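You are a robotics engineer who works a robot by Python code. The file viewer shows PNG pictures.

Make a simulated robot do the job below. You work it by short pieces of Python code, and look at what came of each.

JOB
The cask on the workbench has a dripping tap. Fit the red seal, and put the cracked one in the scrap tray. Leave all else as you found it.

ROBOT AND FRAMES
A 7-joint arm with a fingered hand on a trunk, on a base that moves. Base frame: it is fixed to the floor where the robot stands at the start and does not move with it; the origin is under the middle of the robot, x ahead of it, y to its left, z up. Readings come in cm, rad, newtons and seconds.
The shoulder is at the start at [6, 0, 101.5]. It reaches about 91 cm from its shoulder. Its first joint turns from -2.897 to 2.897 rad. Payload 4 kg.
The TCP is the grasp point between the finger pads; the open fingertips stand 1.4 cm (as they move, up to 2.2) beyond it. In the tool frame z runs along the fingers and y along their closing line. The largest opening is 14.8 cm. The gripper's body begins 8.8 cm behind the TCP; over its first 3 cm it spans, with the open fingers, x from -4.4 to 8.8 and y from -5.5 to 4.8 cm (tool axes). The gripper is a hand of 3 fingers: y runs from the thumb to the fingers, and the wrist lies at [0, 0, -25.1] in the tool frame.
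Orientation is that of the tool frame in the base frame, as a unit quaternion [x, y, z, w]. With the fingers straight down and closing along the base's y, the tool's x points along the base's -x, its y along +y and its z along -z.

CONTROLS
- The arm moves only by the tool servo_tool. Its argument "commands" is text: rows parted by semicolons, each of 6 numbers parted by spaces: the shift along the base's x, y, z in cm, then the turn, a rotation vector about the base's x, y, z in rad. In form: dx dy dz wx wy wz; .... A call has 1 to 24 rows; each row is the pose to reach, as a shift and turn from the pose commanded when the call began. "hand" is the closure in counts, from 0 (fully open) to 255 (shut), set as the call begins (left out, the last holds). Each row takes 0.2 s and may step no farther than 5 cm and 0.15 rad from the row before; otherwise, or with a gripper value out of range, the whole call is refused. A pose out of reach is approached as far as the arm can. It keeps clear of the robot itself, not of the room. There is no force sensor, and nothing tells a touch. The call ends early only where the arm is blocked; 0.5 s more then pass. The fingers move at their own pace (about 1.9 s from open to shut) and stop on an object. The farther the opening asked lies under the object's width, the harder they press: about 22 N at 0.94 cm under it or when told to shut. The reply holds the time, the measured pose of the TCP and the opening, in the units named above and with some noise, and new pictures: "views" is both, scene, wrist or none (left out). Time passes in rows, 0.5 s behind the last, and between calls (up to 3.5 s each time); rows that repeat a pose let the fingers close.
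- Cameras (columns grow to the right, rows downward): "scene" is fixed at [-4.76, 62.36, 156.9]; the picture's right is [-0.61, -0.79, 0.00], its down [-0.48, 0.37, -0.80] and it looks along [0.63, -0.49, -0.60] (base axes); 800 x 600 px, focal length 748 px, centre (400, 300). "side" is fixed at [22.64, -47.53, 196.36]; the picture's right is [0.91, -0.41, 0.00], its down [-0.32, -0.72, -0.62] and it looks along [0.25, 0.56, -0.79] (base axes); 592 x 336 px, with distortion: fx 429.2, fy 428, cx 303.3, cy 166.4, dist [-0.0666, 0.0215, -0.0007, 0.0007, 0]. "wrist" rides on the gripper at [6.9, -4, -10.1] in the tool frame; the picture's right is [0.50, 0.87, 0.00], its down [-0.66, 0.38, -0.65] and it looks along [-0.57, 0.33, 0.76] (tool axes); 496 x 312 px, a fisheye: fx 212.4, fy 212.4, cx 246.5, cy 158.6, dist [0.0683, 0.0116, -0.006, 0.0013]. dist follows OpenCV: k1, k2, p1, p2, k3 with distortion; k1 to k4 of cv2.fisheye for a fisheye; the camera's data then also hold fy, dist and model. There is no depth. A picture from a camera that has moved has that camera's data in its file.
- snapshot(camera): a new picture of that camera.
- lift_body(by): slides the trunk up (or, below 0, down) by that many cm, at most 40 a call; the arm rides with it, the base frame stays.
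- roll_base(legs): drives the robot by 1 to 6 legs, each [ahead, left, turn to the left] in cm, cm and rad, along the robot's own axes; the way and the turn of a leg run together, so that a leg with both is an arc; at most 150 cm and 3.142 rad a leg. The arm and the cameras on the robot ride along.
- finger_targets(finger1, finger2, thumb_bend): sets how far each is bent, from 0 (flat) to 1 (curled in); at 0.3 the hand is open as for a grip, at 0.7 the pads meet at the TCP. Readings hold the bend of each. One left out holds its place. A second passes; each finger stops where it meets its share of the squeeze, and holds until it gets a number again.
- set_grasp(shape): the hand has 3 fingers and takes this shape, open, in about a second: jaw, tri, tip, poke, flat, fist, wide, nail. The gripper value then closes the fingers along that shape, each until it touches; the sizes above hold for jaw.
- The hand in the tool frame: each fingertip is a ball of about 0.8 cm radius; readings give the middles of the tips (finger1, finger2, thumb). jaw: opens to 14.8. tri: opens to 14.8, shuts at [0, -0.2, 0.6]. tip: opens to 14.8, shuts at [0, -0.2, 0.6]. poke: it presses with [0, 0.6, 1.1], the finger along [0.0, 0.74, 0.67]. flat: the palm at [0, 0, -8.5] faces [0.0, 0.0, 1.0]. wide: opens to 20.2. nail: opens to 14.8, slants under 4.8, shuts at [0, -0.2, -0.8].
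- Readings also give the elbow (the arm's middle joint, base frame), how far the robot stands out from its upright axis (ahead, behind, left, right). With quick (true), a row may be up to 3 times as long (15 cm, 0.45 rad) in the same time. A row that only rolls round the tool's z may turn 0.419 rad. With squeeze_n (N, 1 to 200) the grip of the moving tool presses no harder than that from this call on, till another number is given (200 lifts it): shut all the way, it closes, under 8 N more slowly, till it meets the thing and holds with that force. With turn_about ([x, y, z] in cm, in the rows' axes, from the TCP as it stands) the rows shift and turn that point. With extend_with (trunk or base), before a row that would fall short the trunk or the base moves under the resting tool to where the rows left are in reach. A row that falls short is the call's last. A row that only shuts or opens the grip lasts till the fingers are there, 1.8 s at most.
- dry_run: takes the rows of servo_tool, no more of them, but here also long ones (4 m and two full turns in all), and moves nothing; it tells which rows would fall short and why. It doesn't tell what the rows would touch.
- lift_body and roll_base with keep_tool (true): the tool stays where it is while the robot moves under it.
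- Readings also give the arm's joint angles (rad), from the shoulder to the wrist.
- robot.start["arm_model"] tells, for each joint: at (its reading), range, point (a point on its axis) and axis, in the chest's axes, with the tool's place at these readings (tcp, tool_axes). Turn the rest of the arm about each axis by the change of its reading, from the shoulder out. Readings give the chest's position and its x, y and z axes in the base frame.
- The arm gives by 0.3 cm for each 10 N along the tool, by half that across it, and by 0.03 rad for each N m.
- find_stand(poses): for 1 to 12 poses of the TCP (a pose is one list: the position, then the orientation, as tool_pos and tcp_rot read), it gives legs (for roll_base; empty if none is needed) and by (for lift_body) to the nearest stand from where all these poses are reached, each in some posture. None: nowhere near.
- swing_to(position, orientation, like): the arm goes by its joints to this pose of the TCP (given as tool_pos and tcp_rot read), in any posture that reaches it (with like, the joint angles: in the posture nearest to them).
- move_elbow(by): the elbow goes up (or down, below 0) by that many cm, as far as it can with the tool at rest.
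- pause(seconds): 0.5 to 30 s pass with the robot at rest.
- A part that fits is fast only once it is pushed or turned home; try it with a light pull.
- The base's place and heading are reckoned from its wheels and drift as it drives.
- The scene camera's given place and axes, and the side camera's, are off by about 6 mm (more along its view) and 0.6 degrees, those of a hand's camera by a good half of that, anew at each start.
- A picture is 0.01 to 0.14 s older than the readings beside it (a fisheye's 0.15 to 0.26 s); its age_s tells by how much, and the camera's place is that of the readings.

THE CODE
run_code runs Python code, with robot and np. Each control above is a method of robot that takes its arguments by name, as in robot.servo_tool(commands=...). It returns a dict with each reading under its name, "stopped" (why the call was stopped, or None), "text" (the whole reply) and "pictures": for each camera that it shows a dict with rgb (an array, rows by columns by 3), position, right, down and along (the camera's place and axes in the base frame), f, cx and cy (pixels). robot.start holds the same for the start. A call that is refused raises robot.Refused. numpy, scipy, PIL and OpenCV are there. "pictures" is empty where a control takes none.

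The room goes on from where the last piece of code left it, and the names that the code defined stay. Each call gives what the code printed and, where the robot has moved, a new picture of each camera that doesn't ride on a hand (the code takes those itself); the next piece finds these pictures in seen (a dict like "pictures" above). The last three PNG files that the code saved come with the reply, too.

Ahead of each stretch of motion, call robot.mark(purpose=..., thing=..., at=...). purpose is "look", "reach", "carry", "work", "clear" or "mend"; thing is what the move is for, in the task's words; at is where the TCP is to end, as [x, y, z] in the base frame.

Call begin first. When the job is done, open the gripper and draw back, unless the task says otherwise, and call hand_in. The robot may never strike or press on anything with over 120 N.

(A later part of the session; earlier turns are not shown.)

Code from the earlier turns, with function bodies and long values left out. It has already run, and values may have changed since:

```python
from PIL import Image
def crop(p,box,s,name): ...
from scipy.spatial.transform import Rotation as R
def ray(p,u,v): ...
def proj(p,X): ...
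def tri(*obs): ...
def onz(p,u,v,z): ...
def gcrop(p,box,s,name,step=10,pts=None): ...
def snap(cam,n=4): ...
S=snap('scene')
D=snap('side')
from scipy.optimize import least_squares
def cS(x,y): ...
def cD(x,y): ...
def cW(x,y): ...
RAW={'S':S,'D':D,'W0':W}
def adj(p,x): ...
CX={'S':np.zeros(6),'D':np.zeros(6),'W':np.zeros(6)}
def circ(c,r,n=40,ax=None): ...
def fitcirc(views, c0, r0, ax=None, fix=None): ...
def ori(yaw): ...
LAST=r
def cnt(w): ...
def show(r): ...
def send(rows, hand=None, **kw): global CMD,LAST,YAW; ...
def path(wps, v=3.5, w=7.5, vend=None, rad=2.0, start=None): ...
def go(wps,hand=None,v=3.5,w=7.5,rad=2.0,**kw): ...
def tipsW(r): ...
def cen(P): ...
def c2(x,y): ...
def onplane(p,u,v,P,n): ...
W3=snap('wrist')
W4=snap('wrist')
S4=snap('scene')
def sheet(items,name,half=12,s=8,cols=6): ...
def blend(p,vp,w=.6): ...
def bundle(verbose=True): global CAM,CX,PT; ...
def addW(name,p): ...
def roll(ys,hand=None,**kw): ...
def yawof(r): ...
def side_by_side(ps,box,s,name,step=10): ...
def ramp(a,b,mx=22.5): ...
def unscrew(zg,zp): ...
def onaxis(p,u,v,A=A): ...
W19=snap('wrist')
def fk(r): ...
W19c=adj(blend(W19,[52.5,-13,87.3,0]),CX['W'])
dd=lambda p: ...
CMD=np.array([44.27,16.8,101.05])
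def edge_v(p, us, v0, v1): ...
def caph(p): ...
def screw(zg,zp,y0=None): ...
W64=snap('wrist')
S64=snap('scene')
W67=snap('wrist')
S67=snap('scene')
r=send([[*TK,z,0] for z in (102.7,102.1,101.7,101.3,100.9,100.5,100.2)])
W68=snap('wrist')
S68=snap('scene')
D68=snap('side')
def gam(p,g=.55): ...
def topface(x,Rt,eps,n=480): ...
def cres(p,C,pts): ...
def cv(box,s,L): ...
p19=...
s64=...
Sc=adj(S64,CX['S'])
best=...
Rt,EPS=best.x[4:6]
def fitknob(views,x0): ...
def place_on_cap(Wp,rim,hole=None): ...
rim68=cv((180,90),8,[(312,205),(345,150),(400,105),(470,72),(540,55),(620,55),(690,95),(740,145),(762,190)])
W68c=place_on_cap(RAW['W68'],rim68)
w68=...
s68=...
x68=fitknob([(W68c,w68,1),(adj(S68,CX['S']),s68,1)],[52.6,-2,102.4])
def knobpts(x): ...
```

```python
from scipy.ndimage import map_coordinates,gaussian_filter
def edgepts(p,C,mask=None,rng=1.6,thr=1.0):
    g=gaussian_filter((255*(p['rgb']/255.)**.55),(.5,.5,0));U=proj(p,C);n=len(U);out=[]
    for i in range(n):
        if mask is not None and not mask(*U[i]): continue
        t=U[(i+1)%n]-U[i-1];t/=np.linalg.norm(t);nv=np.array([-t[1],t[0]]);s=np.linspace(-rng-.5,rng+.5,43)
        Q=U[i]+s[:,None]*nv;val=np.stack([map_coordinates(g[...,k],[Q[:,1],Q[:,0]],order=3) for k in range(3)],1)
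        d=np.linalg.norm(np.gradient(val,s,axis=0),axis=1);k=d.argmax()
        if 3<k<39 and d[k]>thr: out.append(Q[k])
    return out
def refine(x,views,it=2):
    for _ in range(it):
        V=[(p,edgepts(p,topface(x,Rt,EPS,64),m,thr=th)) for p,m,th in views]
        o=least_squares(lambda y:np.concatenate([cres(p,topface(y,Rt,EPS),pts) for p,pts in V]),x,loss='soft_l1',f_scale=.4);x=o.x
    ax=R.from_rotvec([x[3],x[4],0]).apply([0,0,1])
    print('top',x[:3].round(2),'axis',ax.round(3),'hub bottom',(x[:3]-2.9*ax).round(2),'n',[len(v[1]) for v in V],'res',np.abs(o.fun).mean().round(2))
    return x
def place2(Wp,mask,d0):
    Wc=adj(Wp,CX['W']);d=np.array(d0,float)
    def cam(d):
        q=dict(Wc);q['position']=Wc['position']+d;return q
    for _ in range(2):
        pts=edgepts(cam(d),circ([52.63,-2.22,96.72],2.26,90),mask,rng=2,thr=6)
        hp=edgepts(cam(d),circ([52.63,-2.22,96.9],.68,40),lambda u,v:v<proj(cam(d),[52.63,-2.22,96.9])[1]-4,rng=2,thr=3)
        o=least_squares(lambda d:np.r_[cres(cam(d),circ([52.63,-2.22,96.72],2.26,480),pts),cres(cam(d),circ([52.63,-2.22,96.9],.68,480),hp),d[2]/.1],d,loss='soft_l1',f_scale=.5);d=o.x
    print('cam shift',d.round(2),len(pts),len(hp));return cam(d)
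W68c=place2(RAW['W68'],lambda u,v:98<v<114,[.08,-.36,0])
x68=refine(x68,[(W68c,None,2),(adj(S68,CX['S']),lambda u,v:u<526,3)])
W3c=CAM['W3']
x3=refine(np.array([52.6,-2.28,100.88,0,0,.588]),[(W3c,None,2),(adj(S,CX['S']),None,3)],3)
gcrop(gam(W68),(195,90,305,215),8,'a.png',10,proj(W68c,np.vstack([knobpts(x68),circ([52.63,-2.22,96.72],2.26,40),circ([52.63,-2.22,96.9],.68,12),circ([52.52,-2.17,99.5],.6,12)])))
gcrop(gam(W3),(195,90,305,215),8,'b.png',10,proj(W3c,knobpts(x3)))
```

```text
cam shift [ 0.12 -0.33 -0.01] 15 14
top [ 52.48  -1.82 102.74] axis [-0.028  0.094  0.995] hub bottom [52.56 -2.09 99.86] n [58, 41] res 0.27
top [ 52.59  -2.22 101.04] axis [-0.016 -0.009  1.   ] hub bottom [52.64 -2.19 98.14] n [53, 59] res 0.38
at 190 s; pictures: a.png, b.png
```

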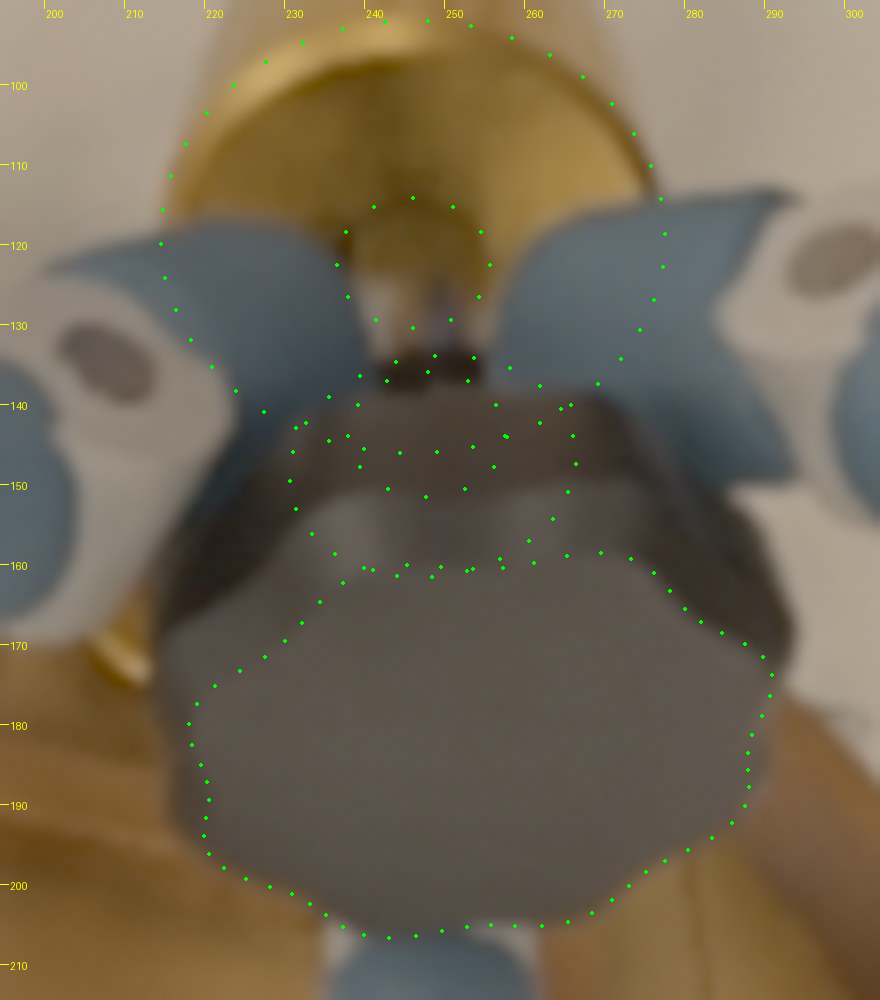

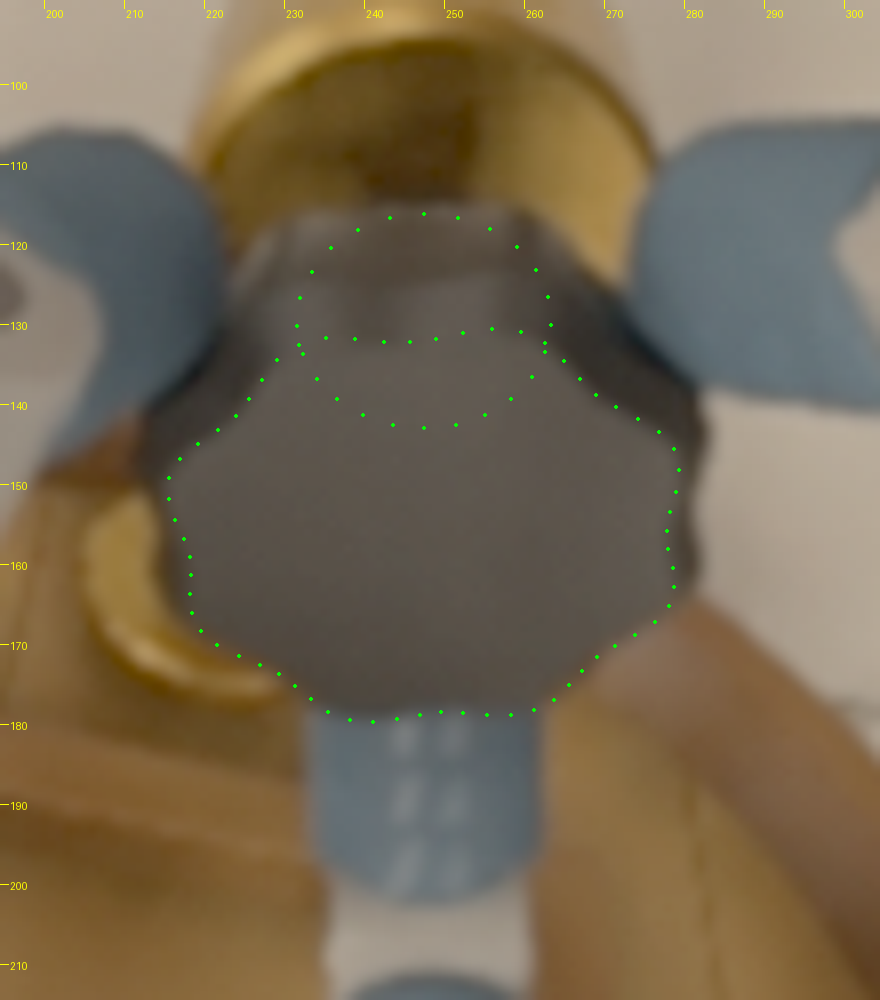

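```python
CR=R.identity()   # commanded turn from the plain downward pose
def send6(rows,hand=None,**kw):
    # rows: (pos, Rotation) absolute
    global CMD,CR,LAST
    s='; '.join('%.3f %.3f %.3f %.4f %.4f %.4f'%(*(np.array(p)-CMD),*(q*CR.inv()).as_rotvec()) for p,q in rows)
    if hand is not None: kw['hand']=int(hand)
    r=robot.servo_tool(commands=s,**kw)
    if r['stopped']: print('STOPPED',r['text'])
    CMD=np.array(rows[-1][0],float);CR=rows[-1][1];LAST=r;return r
robot.mark(purpose='mend',thing='tap knob',at=[52.25,-2.0,98.6])
piv=np.array([.28,.1,-.5]);wv=np.array([.098,.018,0])
rows=[]
for t in (.25,.6,1):
    q=R.from_rotvec(wv*t);rows.append((CMD+piv-q.apply(piv)+t*np.array([-.02,-.06,0]),q))
r=send6(rows);show(r)
def measure_knob(x0,d0):
    Wn=snap('wrist');Sn=snap('scene')
    Wc=place2(Wn,lambda u,v:proj(adj(Wn,CX['W']),[52.5,-1.9,96.72])[1]-26<v<proj(adj(Wn,CX['W']),[52.5,-1.9,96.72])[1]-8,d0)
    return Wn,Sn,Wc
W69=snap('wrist');S69=snap('scene')
W69c=adj(W69,CX['W']);W69c['position']=W69c['position']+[.1,-.35,0]
x0=np.array([52.53,-2.17,102.75,0,0,x68[5]])
gcrop(gam(W69),(195,85,305,215),8,'a.png',10,proj(W69c,np.vstack([knobpts(x0),circ([52.63,-2.22,96.72],2.26,40),circ([52.63,-2.22,96.9],.68,12)])))
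gcrop(gam(S69),(490,225,550,295),14,'b.png',10,proj(adj(S69,CX['S']),knobpts(x0)))
```

```text
{'stopped': None, 'time_s': 191.3, 'tool_pos': [52.29, -1.91, 100.25], 'tcp_rot': [-0.004, 0.999, 0.05, -0.01], 'gripper_width': 2.9, 'fingertips': [[1.16, 0.71, 0.29], [-1.79, 0.93, 0.33], [0.01, -1.28, 0.2]], 'joint angles': [-0.368, 0.152, -0.305, 2.164, 0.195, 0.855, -1.641]}
at 191 s; pictures: scene, side, a.png, b.png
```

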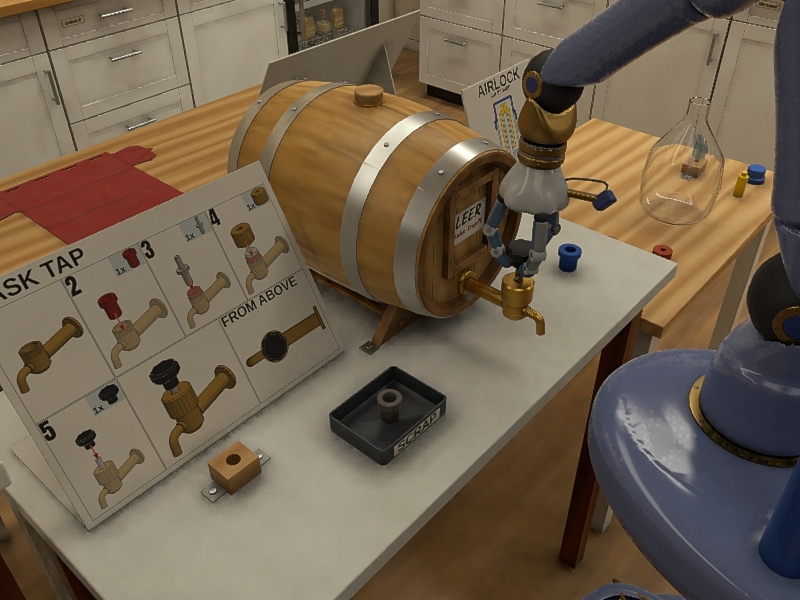

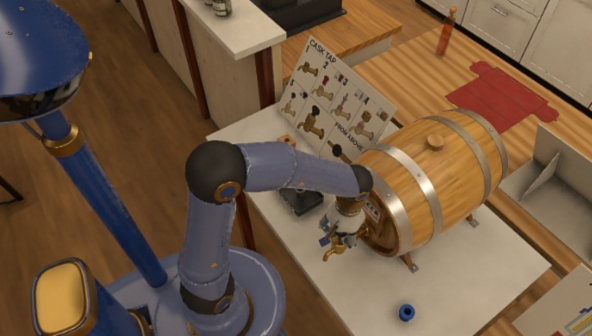

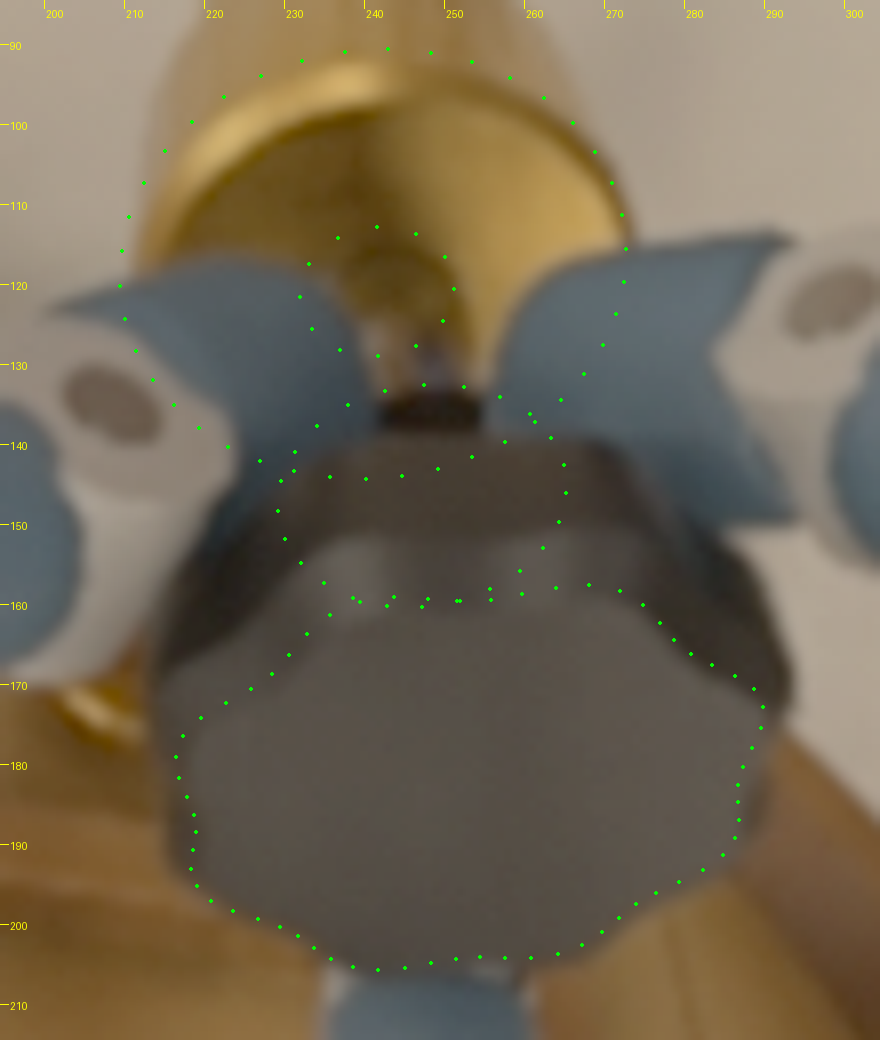

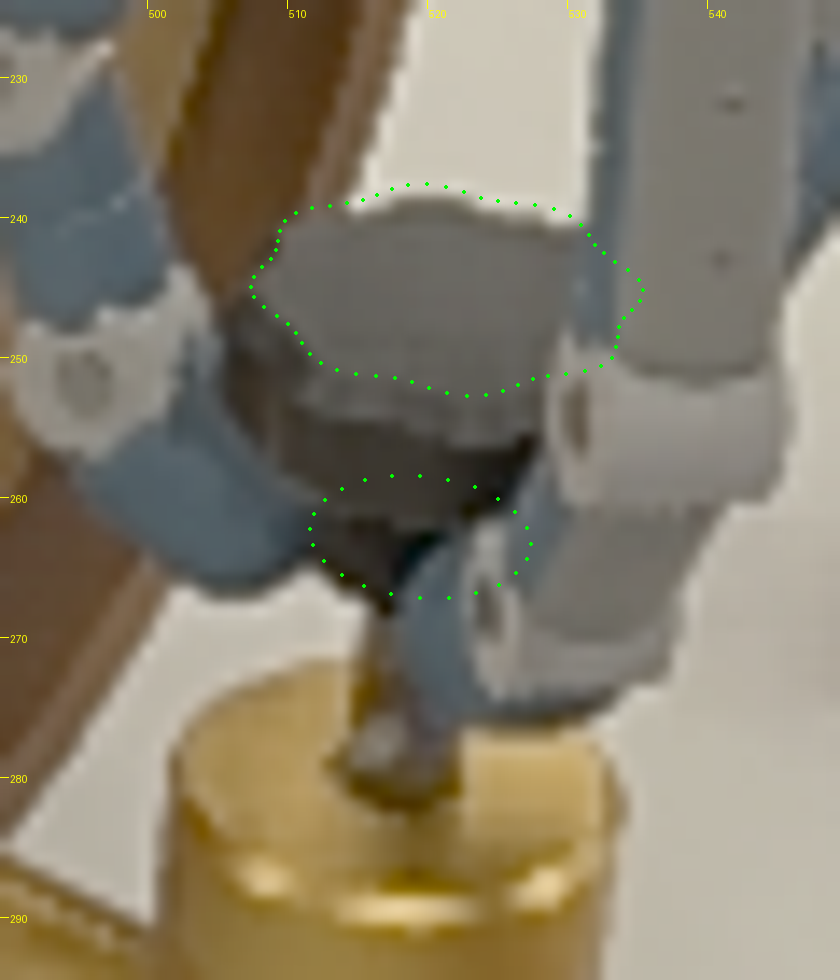

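```python
W69c=place2(W69,lambda u,v:98<v<114,[-.02,-.55,0])
x69=refine(np.array([52.55,-2.25,102.65,0,0,x68[5]]),[(W69c,None,2),(adj(S69,CX['S']),lambda u,v:u<528,3)],3)
gcrop(gam(W69),(195,85,305,215),8,'a.png',10,proj(W69c,np.vstack([knobpts(x69),circ([52.63,-2.22,96.72],2.26,40),circ([52.63,-2.22,96.9],.68,12)])))
# spindle top, from the picture taken after the cap was tightened
W64c=place2(W64,lambda u,v:92<v<122,[-.05,-.4,0])
print(tri((adj(S64,CX['S']),519.7,265.0),(W64c,256.7,125.8)))
W4c=place2(W4,lambda u,v:80<v<110,[-.1,-.1,0]);print(tri((adj(S4,CX['S']),519.3,264.7),(W4c,246.8,110.3)))
```

```text
cam shift [-0.01 -0.6  -0.03] 10 13
top [ 52.57  -2.25 102.64] axis [-0.01  -0.015  1.   ] hub bottom [52.6  -2.2  99.74] n [60, 42] res 0.32
cam shift [-0.02 -0.24  0.19] 37 13
(array([52.52, -2.22, 99.49]), [0.02, 0.02])
cam shift [-0.17 -0.05 -0.06] 40 12
(array([52.62, -2.21, 99.51]), [0.04, 0.04])
at 191 s; pictures: a.png
```

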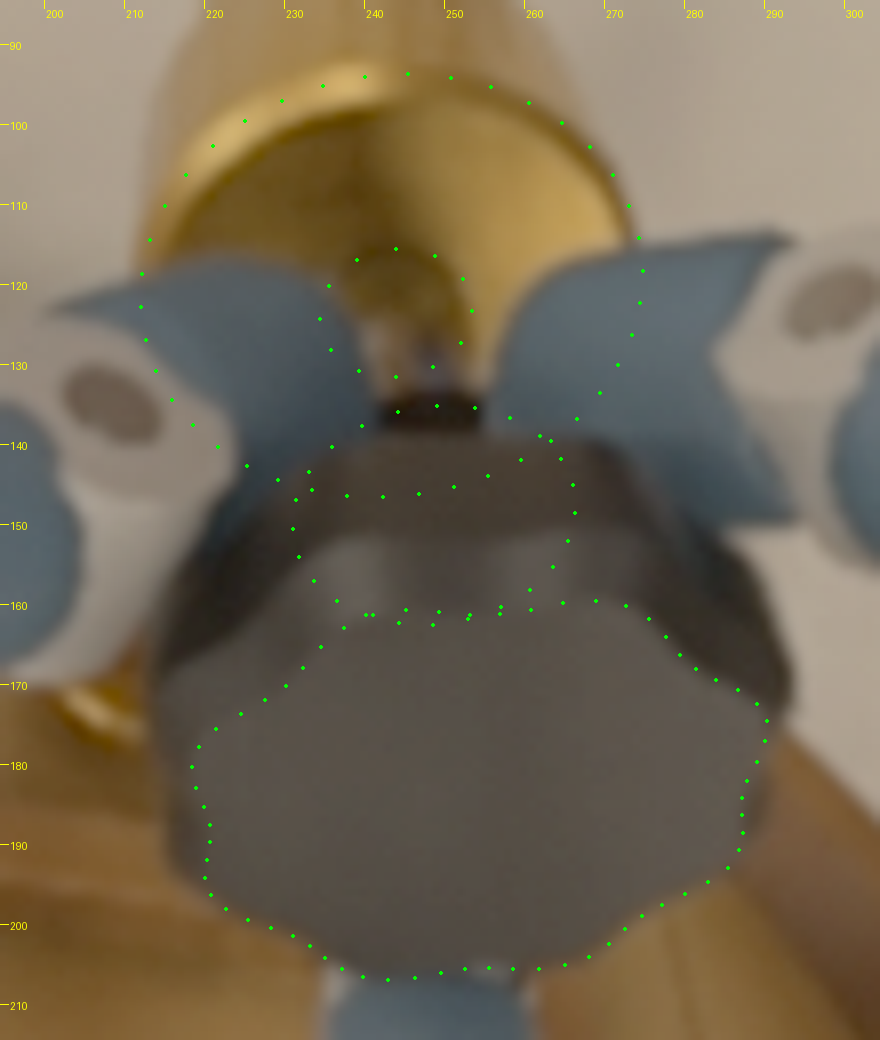

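```python
p=CMD.copy()
r=send6([(p+[-.03,0,-.15],CR),(p+[-.04,0,-.4],CR)]);show(r)
W70=snap('wrist');S70=snap('scene')
W70c=place2(W70,lambda u,v:100<v<115,[-.02,-.55,0])
x70=refine(x69-[0,0,.2,0,0,0],[(W70c,None,2),(adj(S70,CX['S']),lambda u,v:u<528,3)],3)
side_by_side([gam(W69),gam(W70)],(200,85,300,215),7,'a.png')
side_by_side([gam(S69),gam(S70)],(490,225,550,295),11,'b.png')
```

```text
{'stopped': None, 'time_s': 192.1, 'tool_pos': [52.2, -2.1, 99.82], 'tcp_rot': [-0.004, 0.999, 0.05, -0.01], 'gripper_width': 2.87, 'fingertips': [[1.16, 0.71, 0.29], [-1.79, 0.93, 0.33], [0.01, -1.28, 0.2]], 'joint angles': [-0.365, 0.157, -0.304, 2.173, 0.199, 0.841, -1.648]}
cam shift [-0.15 -0.52  0.17] 22 12
top [ 52.48  -2.22 102.35] axis [0.008 0.038 0.999] hub bottom [52.45 -2.33 99.45] n [42, 38] res 0.48
at 192 s; pictures: scene, side, a.png, b.png
```

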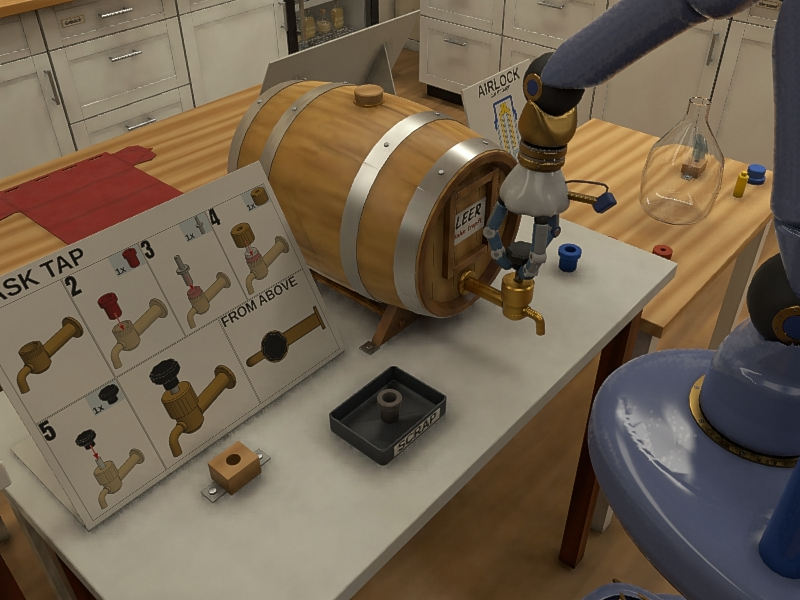

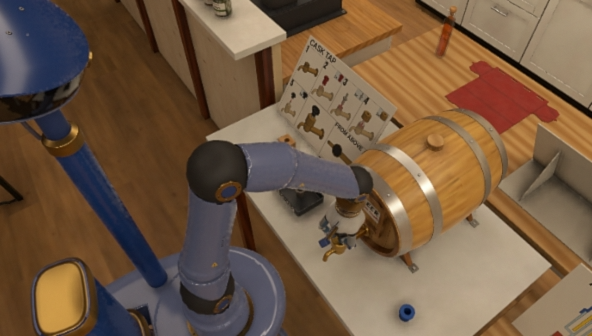

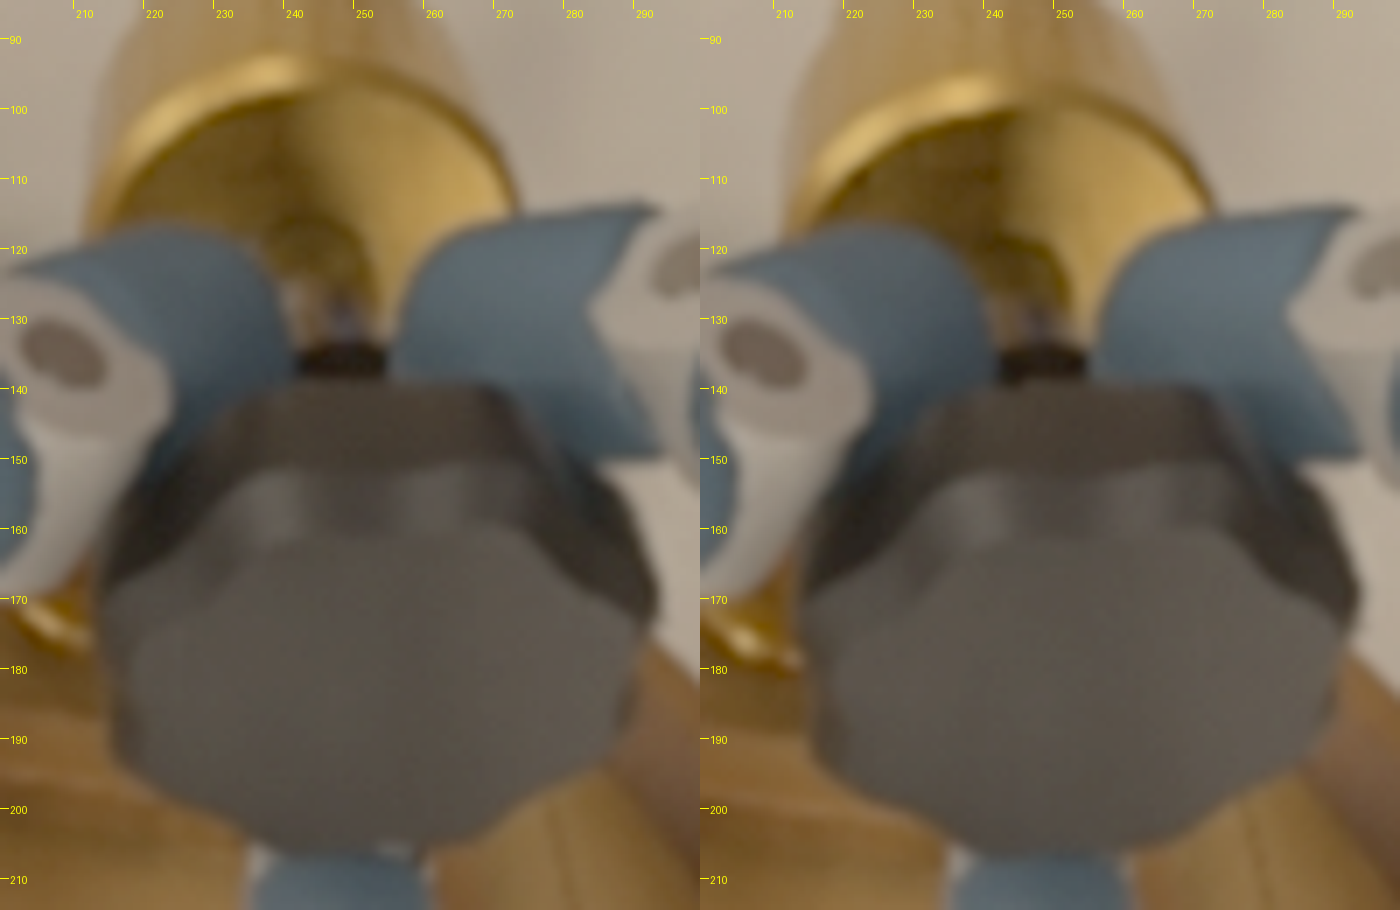

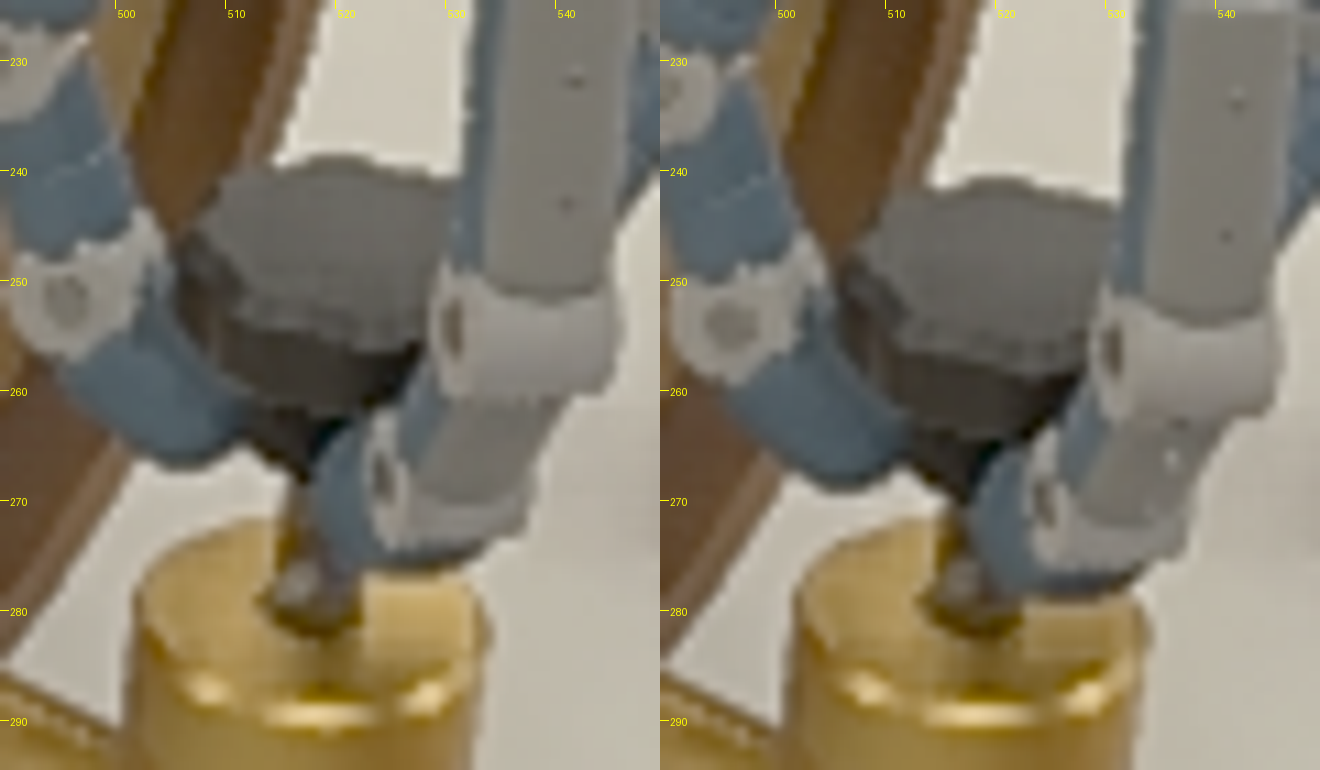

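```python
p=CMD.copy()
r=send6([(p+[0,0,-.25],CR),(p+[0,0,-.5],CR)]);show(r)
W71=snap('wrist');S71=snap('scene')
side_by_side([gam(W70),gam(W71)],(200,85,300,215),7,'a.png')
side_by_side([gam(S70),gam(S71)],(490,225,550,295),11,'b.png')
```

```text
{'stopped': None, 'time_s': 192.8, 'tool_pos': [52.2, -2.07, 99.29], 'tcp_rot': [-0.004, 0.999, 0.051, -0.01], 'gripper_width': 2.87, 'fingertips': [[1.16, 0.71, 0.29], [-1.79, 0.93, 0.33], [0.01, -1.28, 0.2]], 'joint angles': [-0.361, 0.168, -0.302, 2.18, 0.206, 0.826, -1.655]}
at 193 s; pictures: scene, side, a.png, b.png
```

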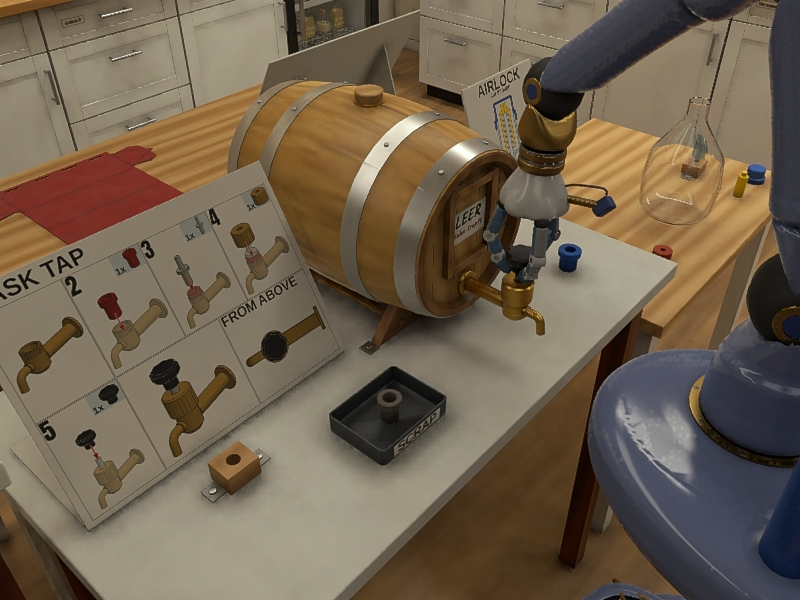

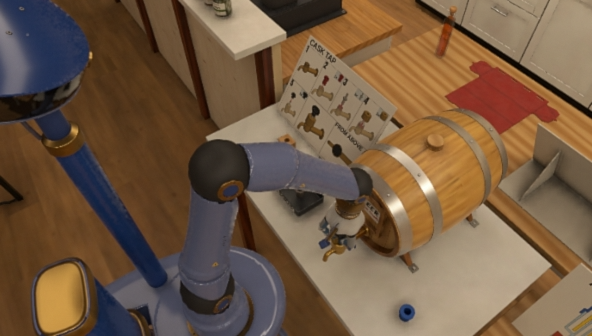

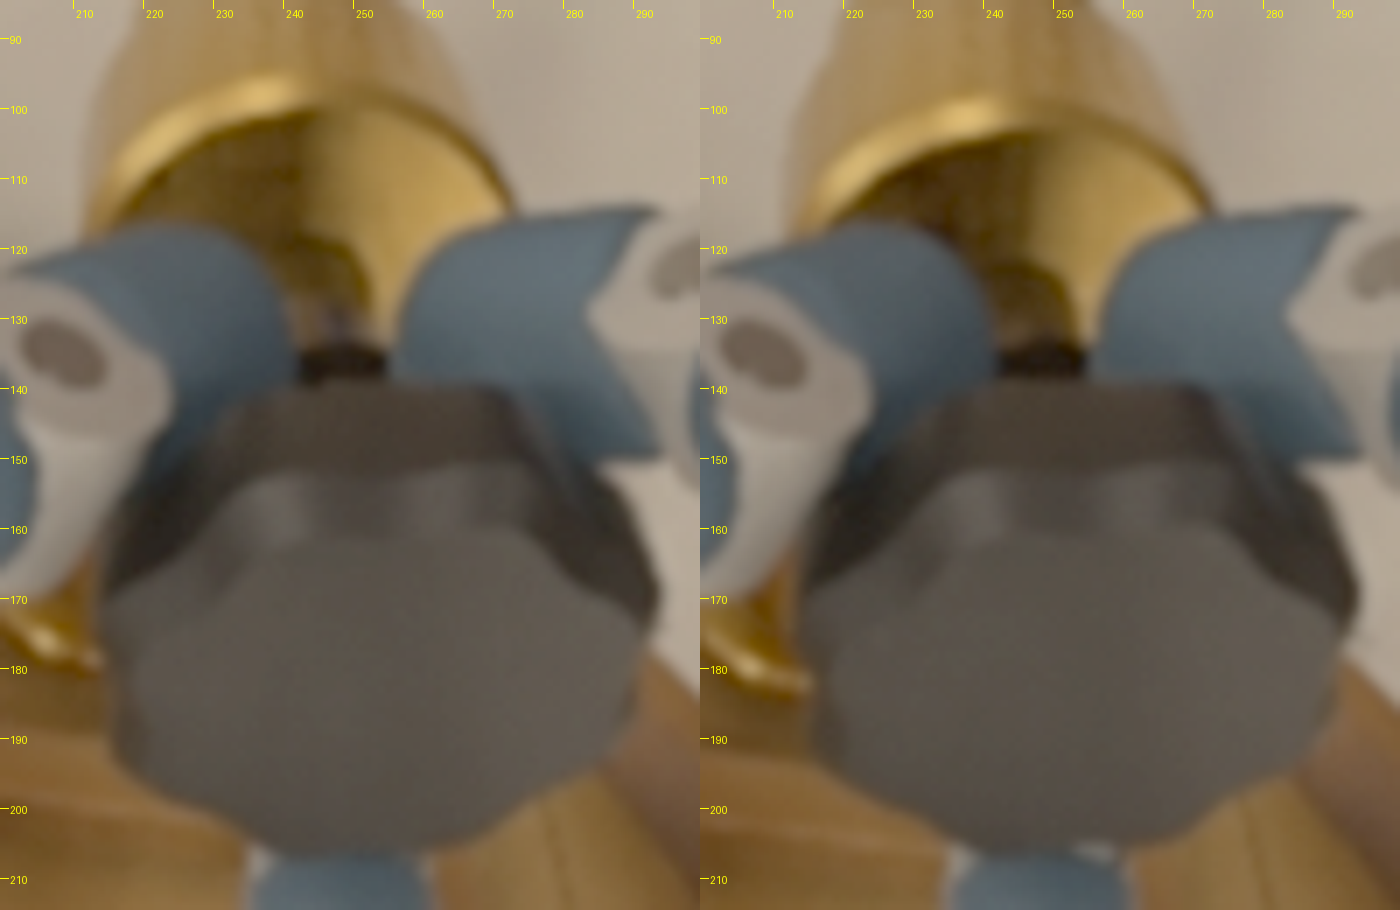

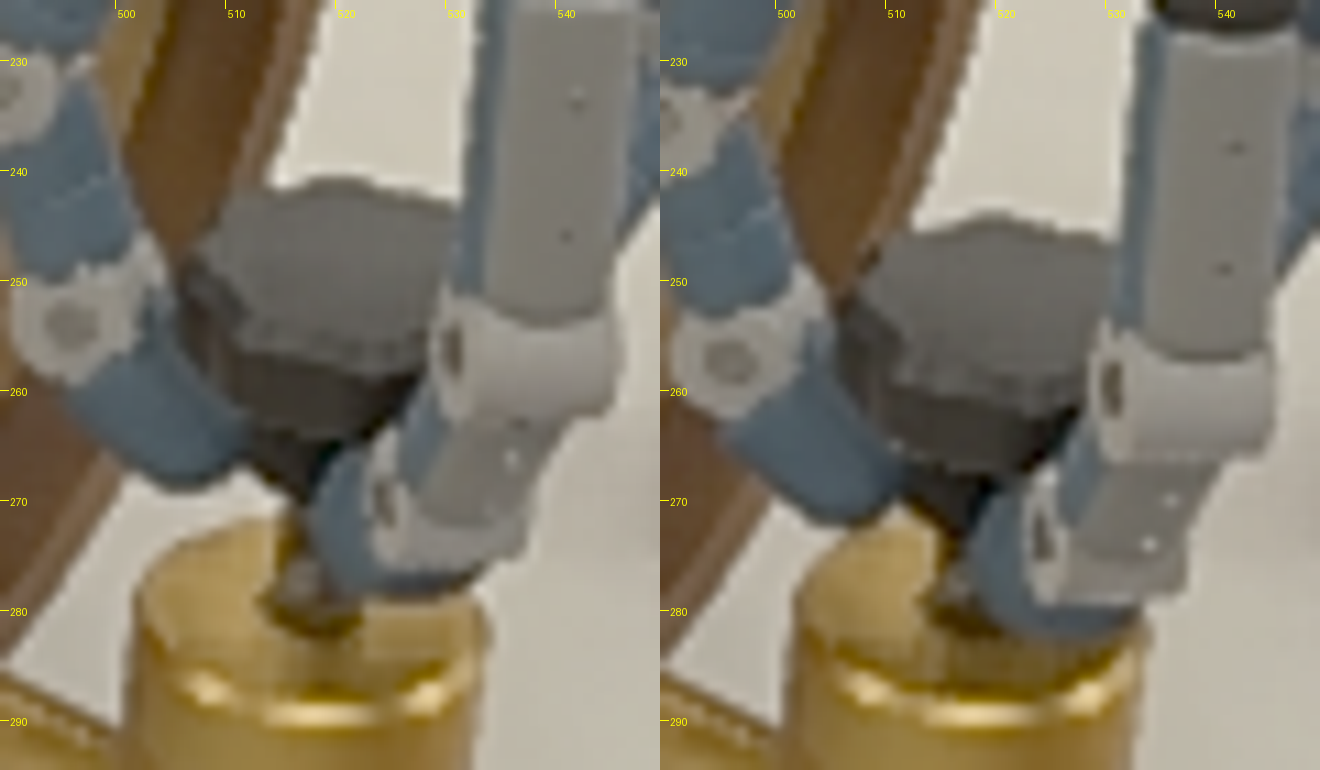

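```python
p=CMD.copy()
r=send6([(p+[0,0,-d],CR) for d in (.3,.6,.85,1.0)]);show(r)
W72=snap('wrist');S72=snap('scene')
side_by_side([gam(W71),gam(W72)],(200,85,300,215),7,'a.png')
side_by_side([gam(S72),gam(S)],(490,235,550,295),11,'b.png')
```

```text
{'stopped': None, 'time_s': 193.8, 'tool_pos': [52.17, -2.15, 98.39], 'tcp_rot': [-0.004, 0.999, 0.05, -0.01], 'gripper_width': 2.97, 'fingertips': [[1.16, 0.71, 0.29], [-1.79, 0.93, 0.33], [0.01, -1.28, 0.2]], 'joint angles': [-0.356, 0.185, -0.298, 2.19, 0.216, 0.799, -1.669]}
at 194 s; pictures: scene, side, a.png, b.png
```

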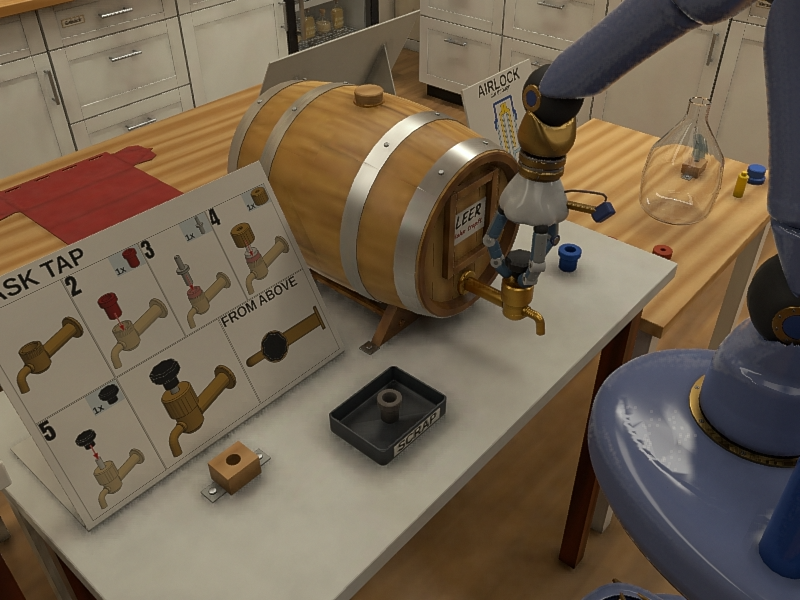

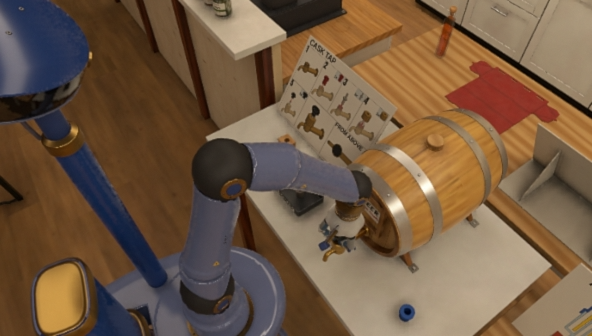

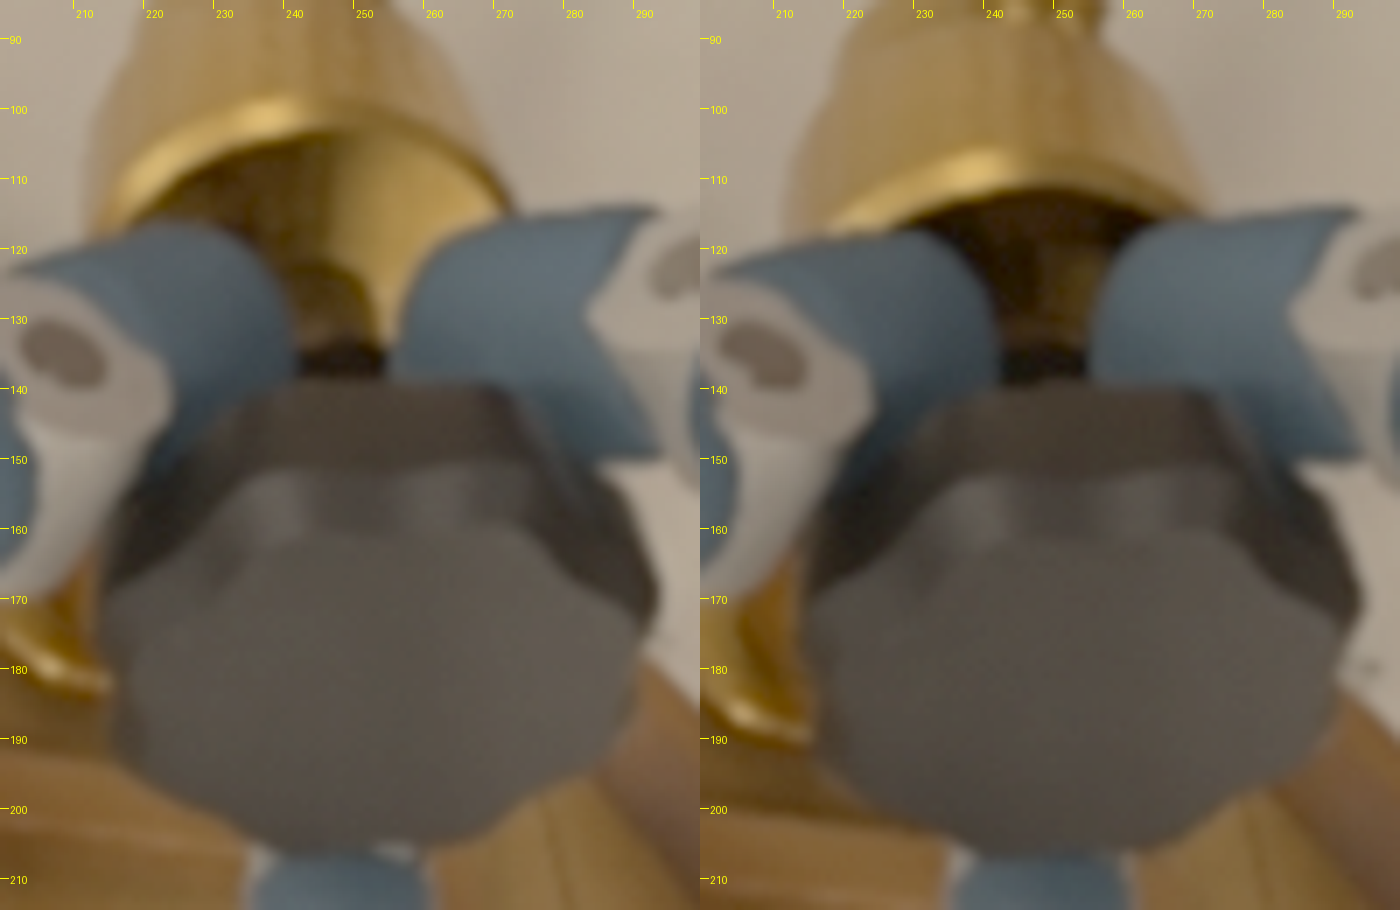

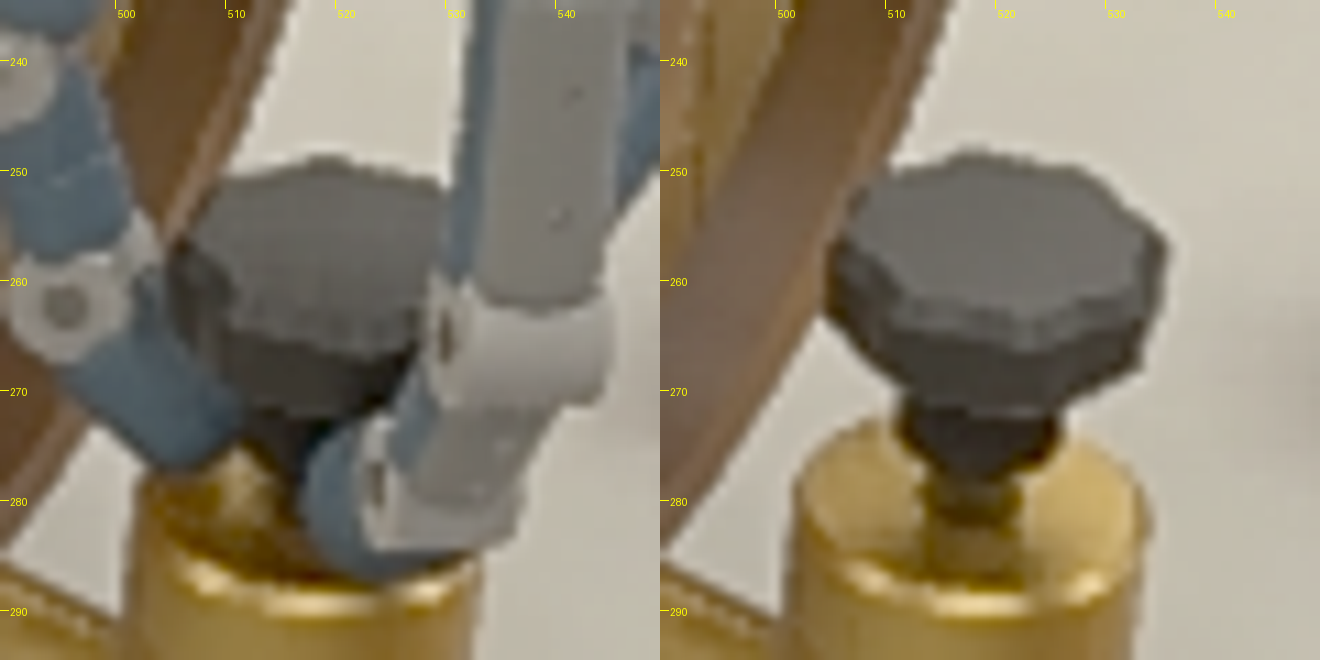

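```python
p=CMD.copy()
r=send6([(p+[0,0,-.3],CR)]);show(r)
S73=snap('scene')
robot.mark(purpose='clear',thing='tap knob',at=[44,-3,110])
r=send6([(p+[0,0,.15],CR)],hand=cnt(7));show(r)
S74=snap('scene');W74=snap('wrist')
side_by_side([gam(S72),gam(S73),gam(S74),gam(S)],(498,240,542,295),8,'b.png')
gcrop(gam(W74),(150,70,350,240),5,'a.png',10)
```

```text
{'stopped': None, 'time_s': 194.3, 'tool_pos': [52.22, -2.12, 98.29], 'tcp_rot': [-0.004, 0.999, 0.05, -0.009], 'gripper_width': 3.0, 'fingertips': [[1.22, 0.7, 0.14], [-1.58, 0.9, 0.21], [0.01, -1.28, 0.2]], 'joint angles': [-0.354, 0.188, -0.297, 2.19, 0.22, 0.796, -1.672]}
{'stopped': None, 'time_s': 195.0, 'tool_pos': [52.13, -2.1, 98.41], 'tcp_rot': [-0.004, 0.999, 0.049, -0.011], 'gripper_width': 3.31, 'fingertips': [[1.48, 0.84, 0.16], [-1.89, 1.02, 0.36], [-0.05, -1.54, 0.18]], 'joint angles': [-0.358, 0.183, -0.297, 2.19, 0.215, 0.801, -1.665]}
at 196 s; pictures: scene, side, b.png, a.png
```

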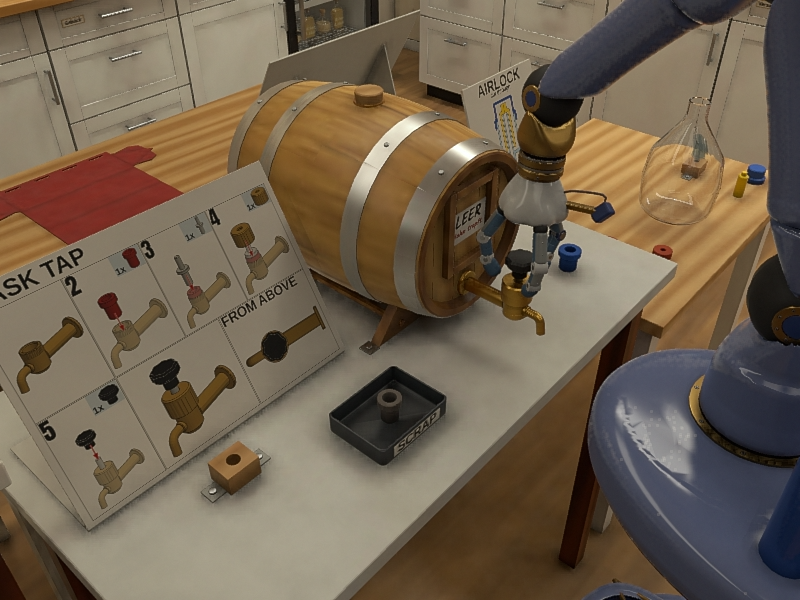

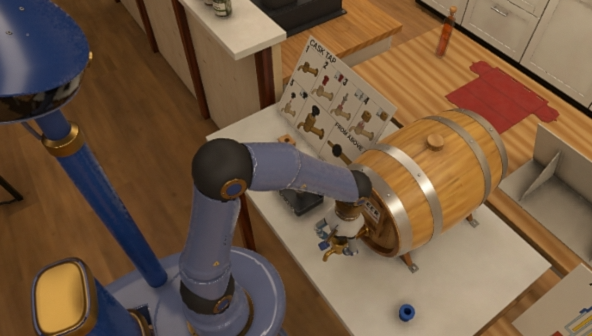

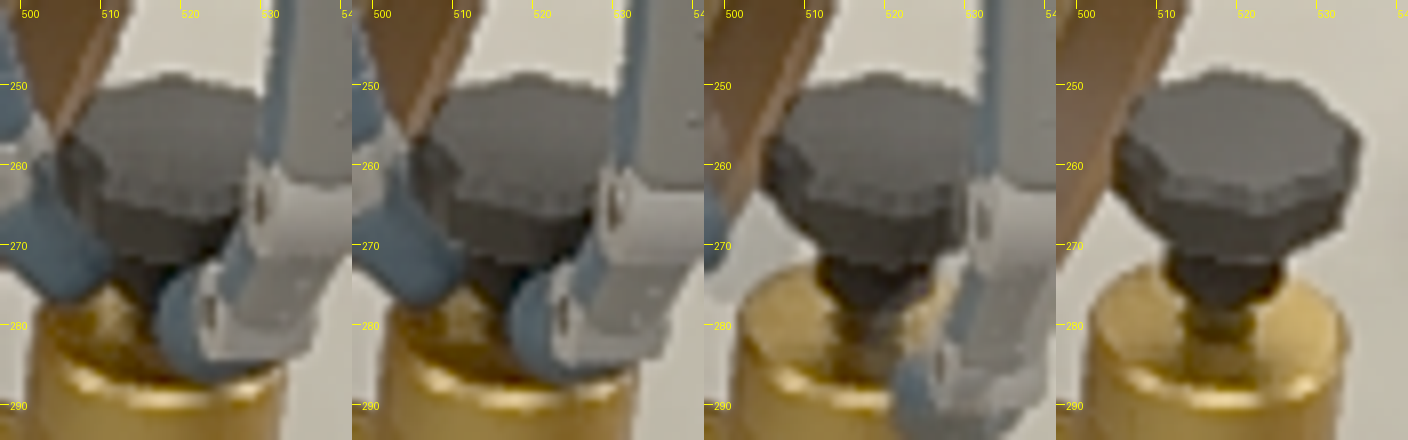

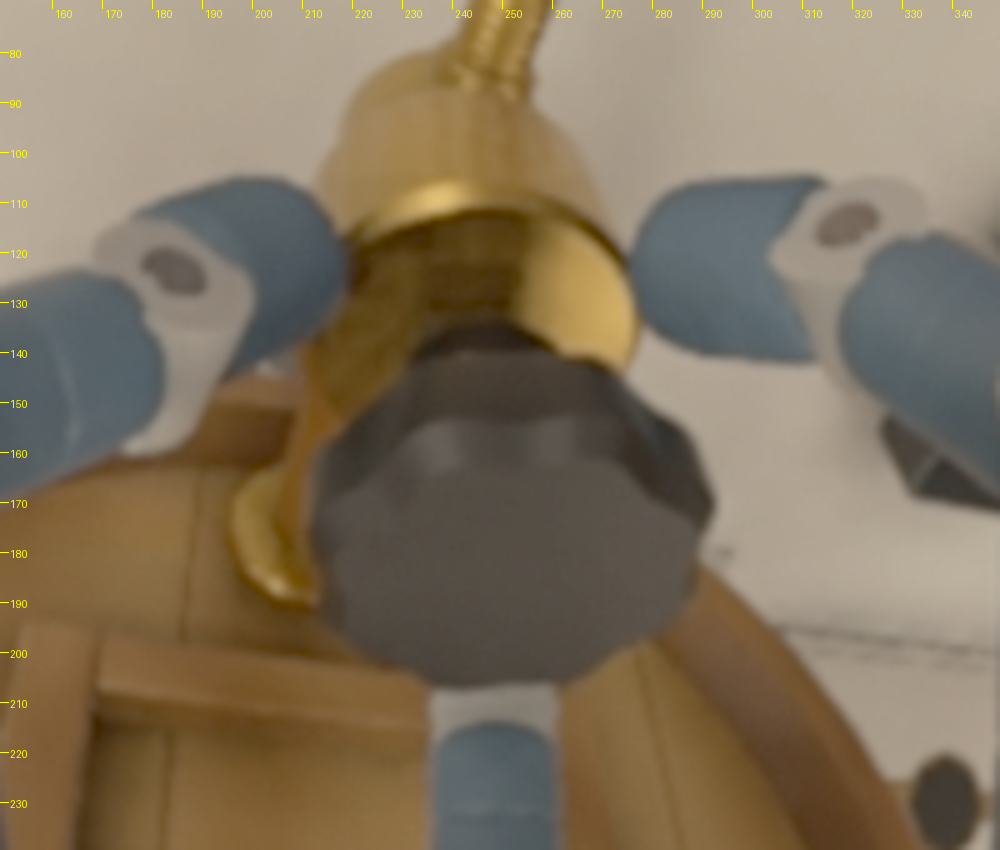

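```python
p=CMD.copy();wv=CR.as_rotvec()
rows=[(p+[.1,0,1.0],R.from_rotvec(wv*.9)),(p+[.2,-.05,2.8],R.from_rotvec(wv*.65)),(p+[.1,-.05,5],R.from_rotvec(wv*.35)),(p+[-.8,-.1,7.2],R.from_rotvec(wv*.1)),(p+[-2.5,-.2,8.8],R.identity())]
r=send6(rows);show(r)
YAW=0.
r=go([[42,-3,113]],hand=0,v=3)
W75=snap('wrist');S75=snap('scene');D75=snap('side')
side_by_side([S75,S],(440,225,640,350),3.6,'a.png',20)
gcrop(W75,(0,0,496,312),2.6,'b.png',20)
df=np.abs(S75['rgb'].astype(float)-S['rgb']).max(2);Image.fromarray(np.clip(df*4,0,255).astype(np.uint8)).resize((1200,900)).save('c.png')
Wk=place2(W75,lambda u,v:True,[0,-.35,0]) if False else None
print(refine(np.array([52.5,-2.22,101.0,0,0,x68[5]]),[(adj(S75,CX['S']),None,3),(adj(D75,CX['D']),None,3)],2).round(2))
print(refine(np.array([52.6,-2.22,101.0,0,0,.588]),[(adj(S,CX['S']),None,3),(adj(D,CX['D']),None,3)],2).round(2))
```

```text
{'stopped': None, 'time_s': 197.0, 'tool_pos': [49.84, -2.33, 107.23], 'tcp_rot': [-0.003, 1.0, 0.0, 0.001], 'gripper_width': 6.93, 'fingertips': [[3.67, 2.05, 0.55], [-3.67, 2.14, 0.62], [-0.03, -4.26, 0.57]], 'joint angles': [-0.438, -0.047, -0.267, 2.136, -0.016, 1.047, -1.398]}
{'stopped': None, 'time_s': 198.5, 'tool_pos': [42.1, -3.33, 113.09], 'tcp_rot': [-0.002, 1.0, 0.0, 0.001], 'gripper_width': 14.73, 'fingertips': [[7.16, 4.13, 0.63], [-7.09, 4.05, 0.64], [0.03, -8.19, 0.65]], 'joint angles': [-0.503, -0.347, -0.25, 2.215, -0.089, 1.264, -1.281]}
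top [ 52.49  -2.26 100.96] axis [-0.005 -0.009  1.   ] hub bottom [52.51 -2.23 98.06] n [63, 46] res 0.36
[ 52.49  -2.26 100.96   0.01  -0.01   0.48]
top [ 52.62  -2.32 100.95] axis [-0.008 -0.017  1.   ] hub bottom [52.64 -2.27 98.05] n [56, 54] res 0.43
[ 52.62  -2.32 100.95   0.02  -0.01   0.54]
at 198 s; pictures: scene, side, a.png, b.png, c.png
```

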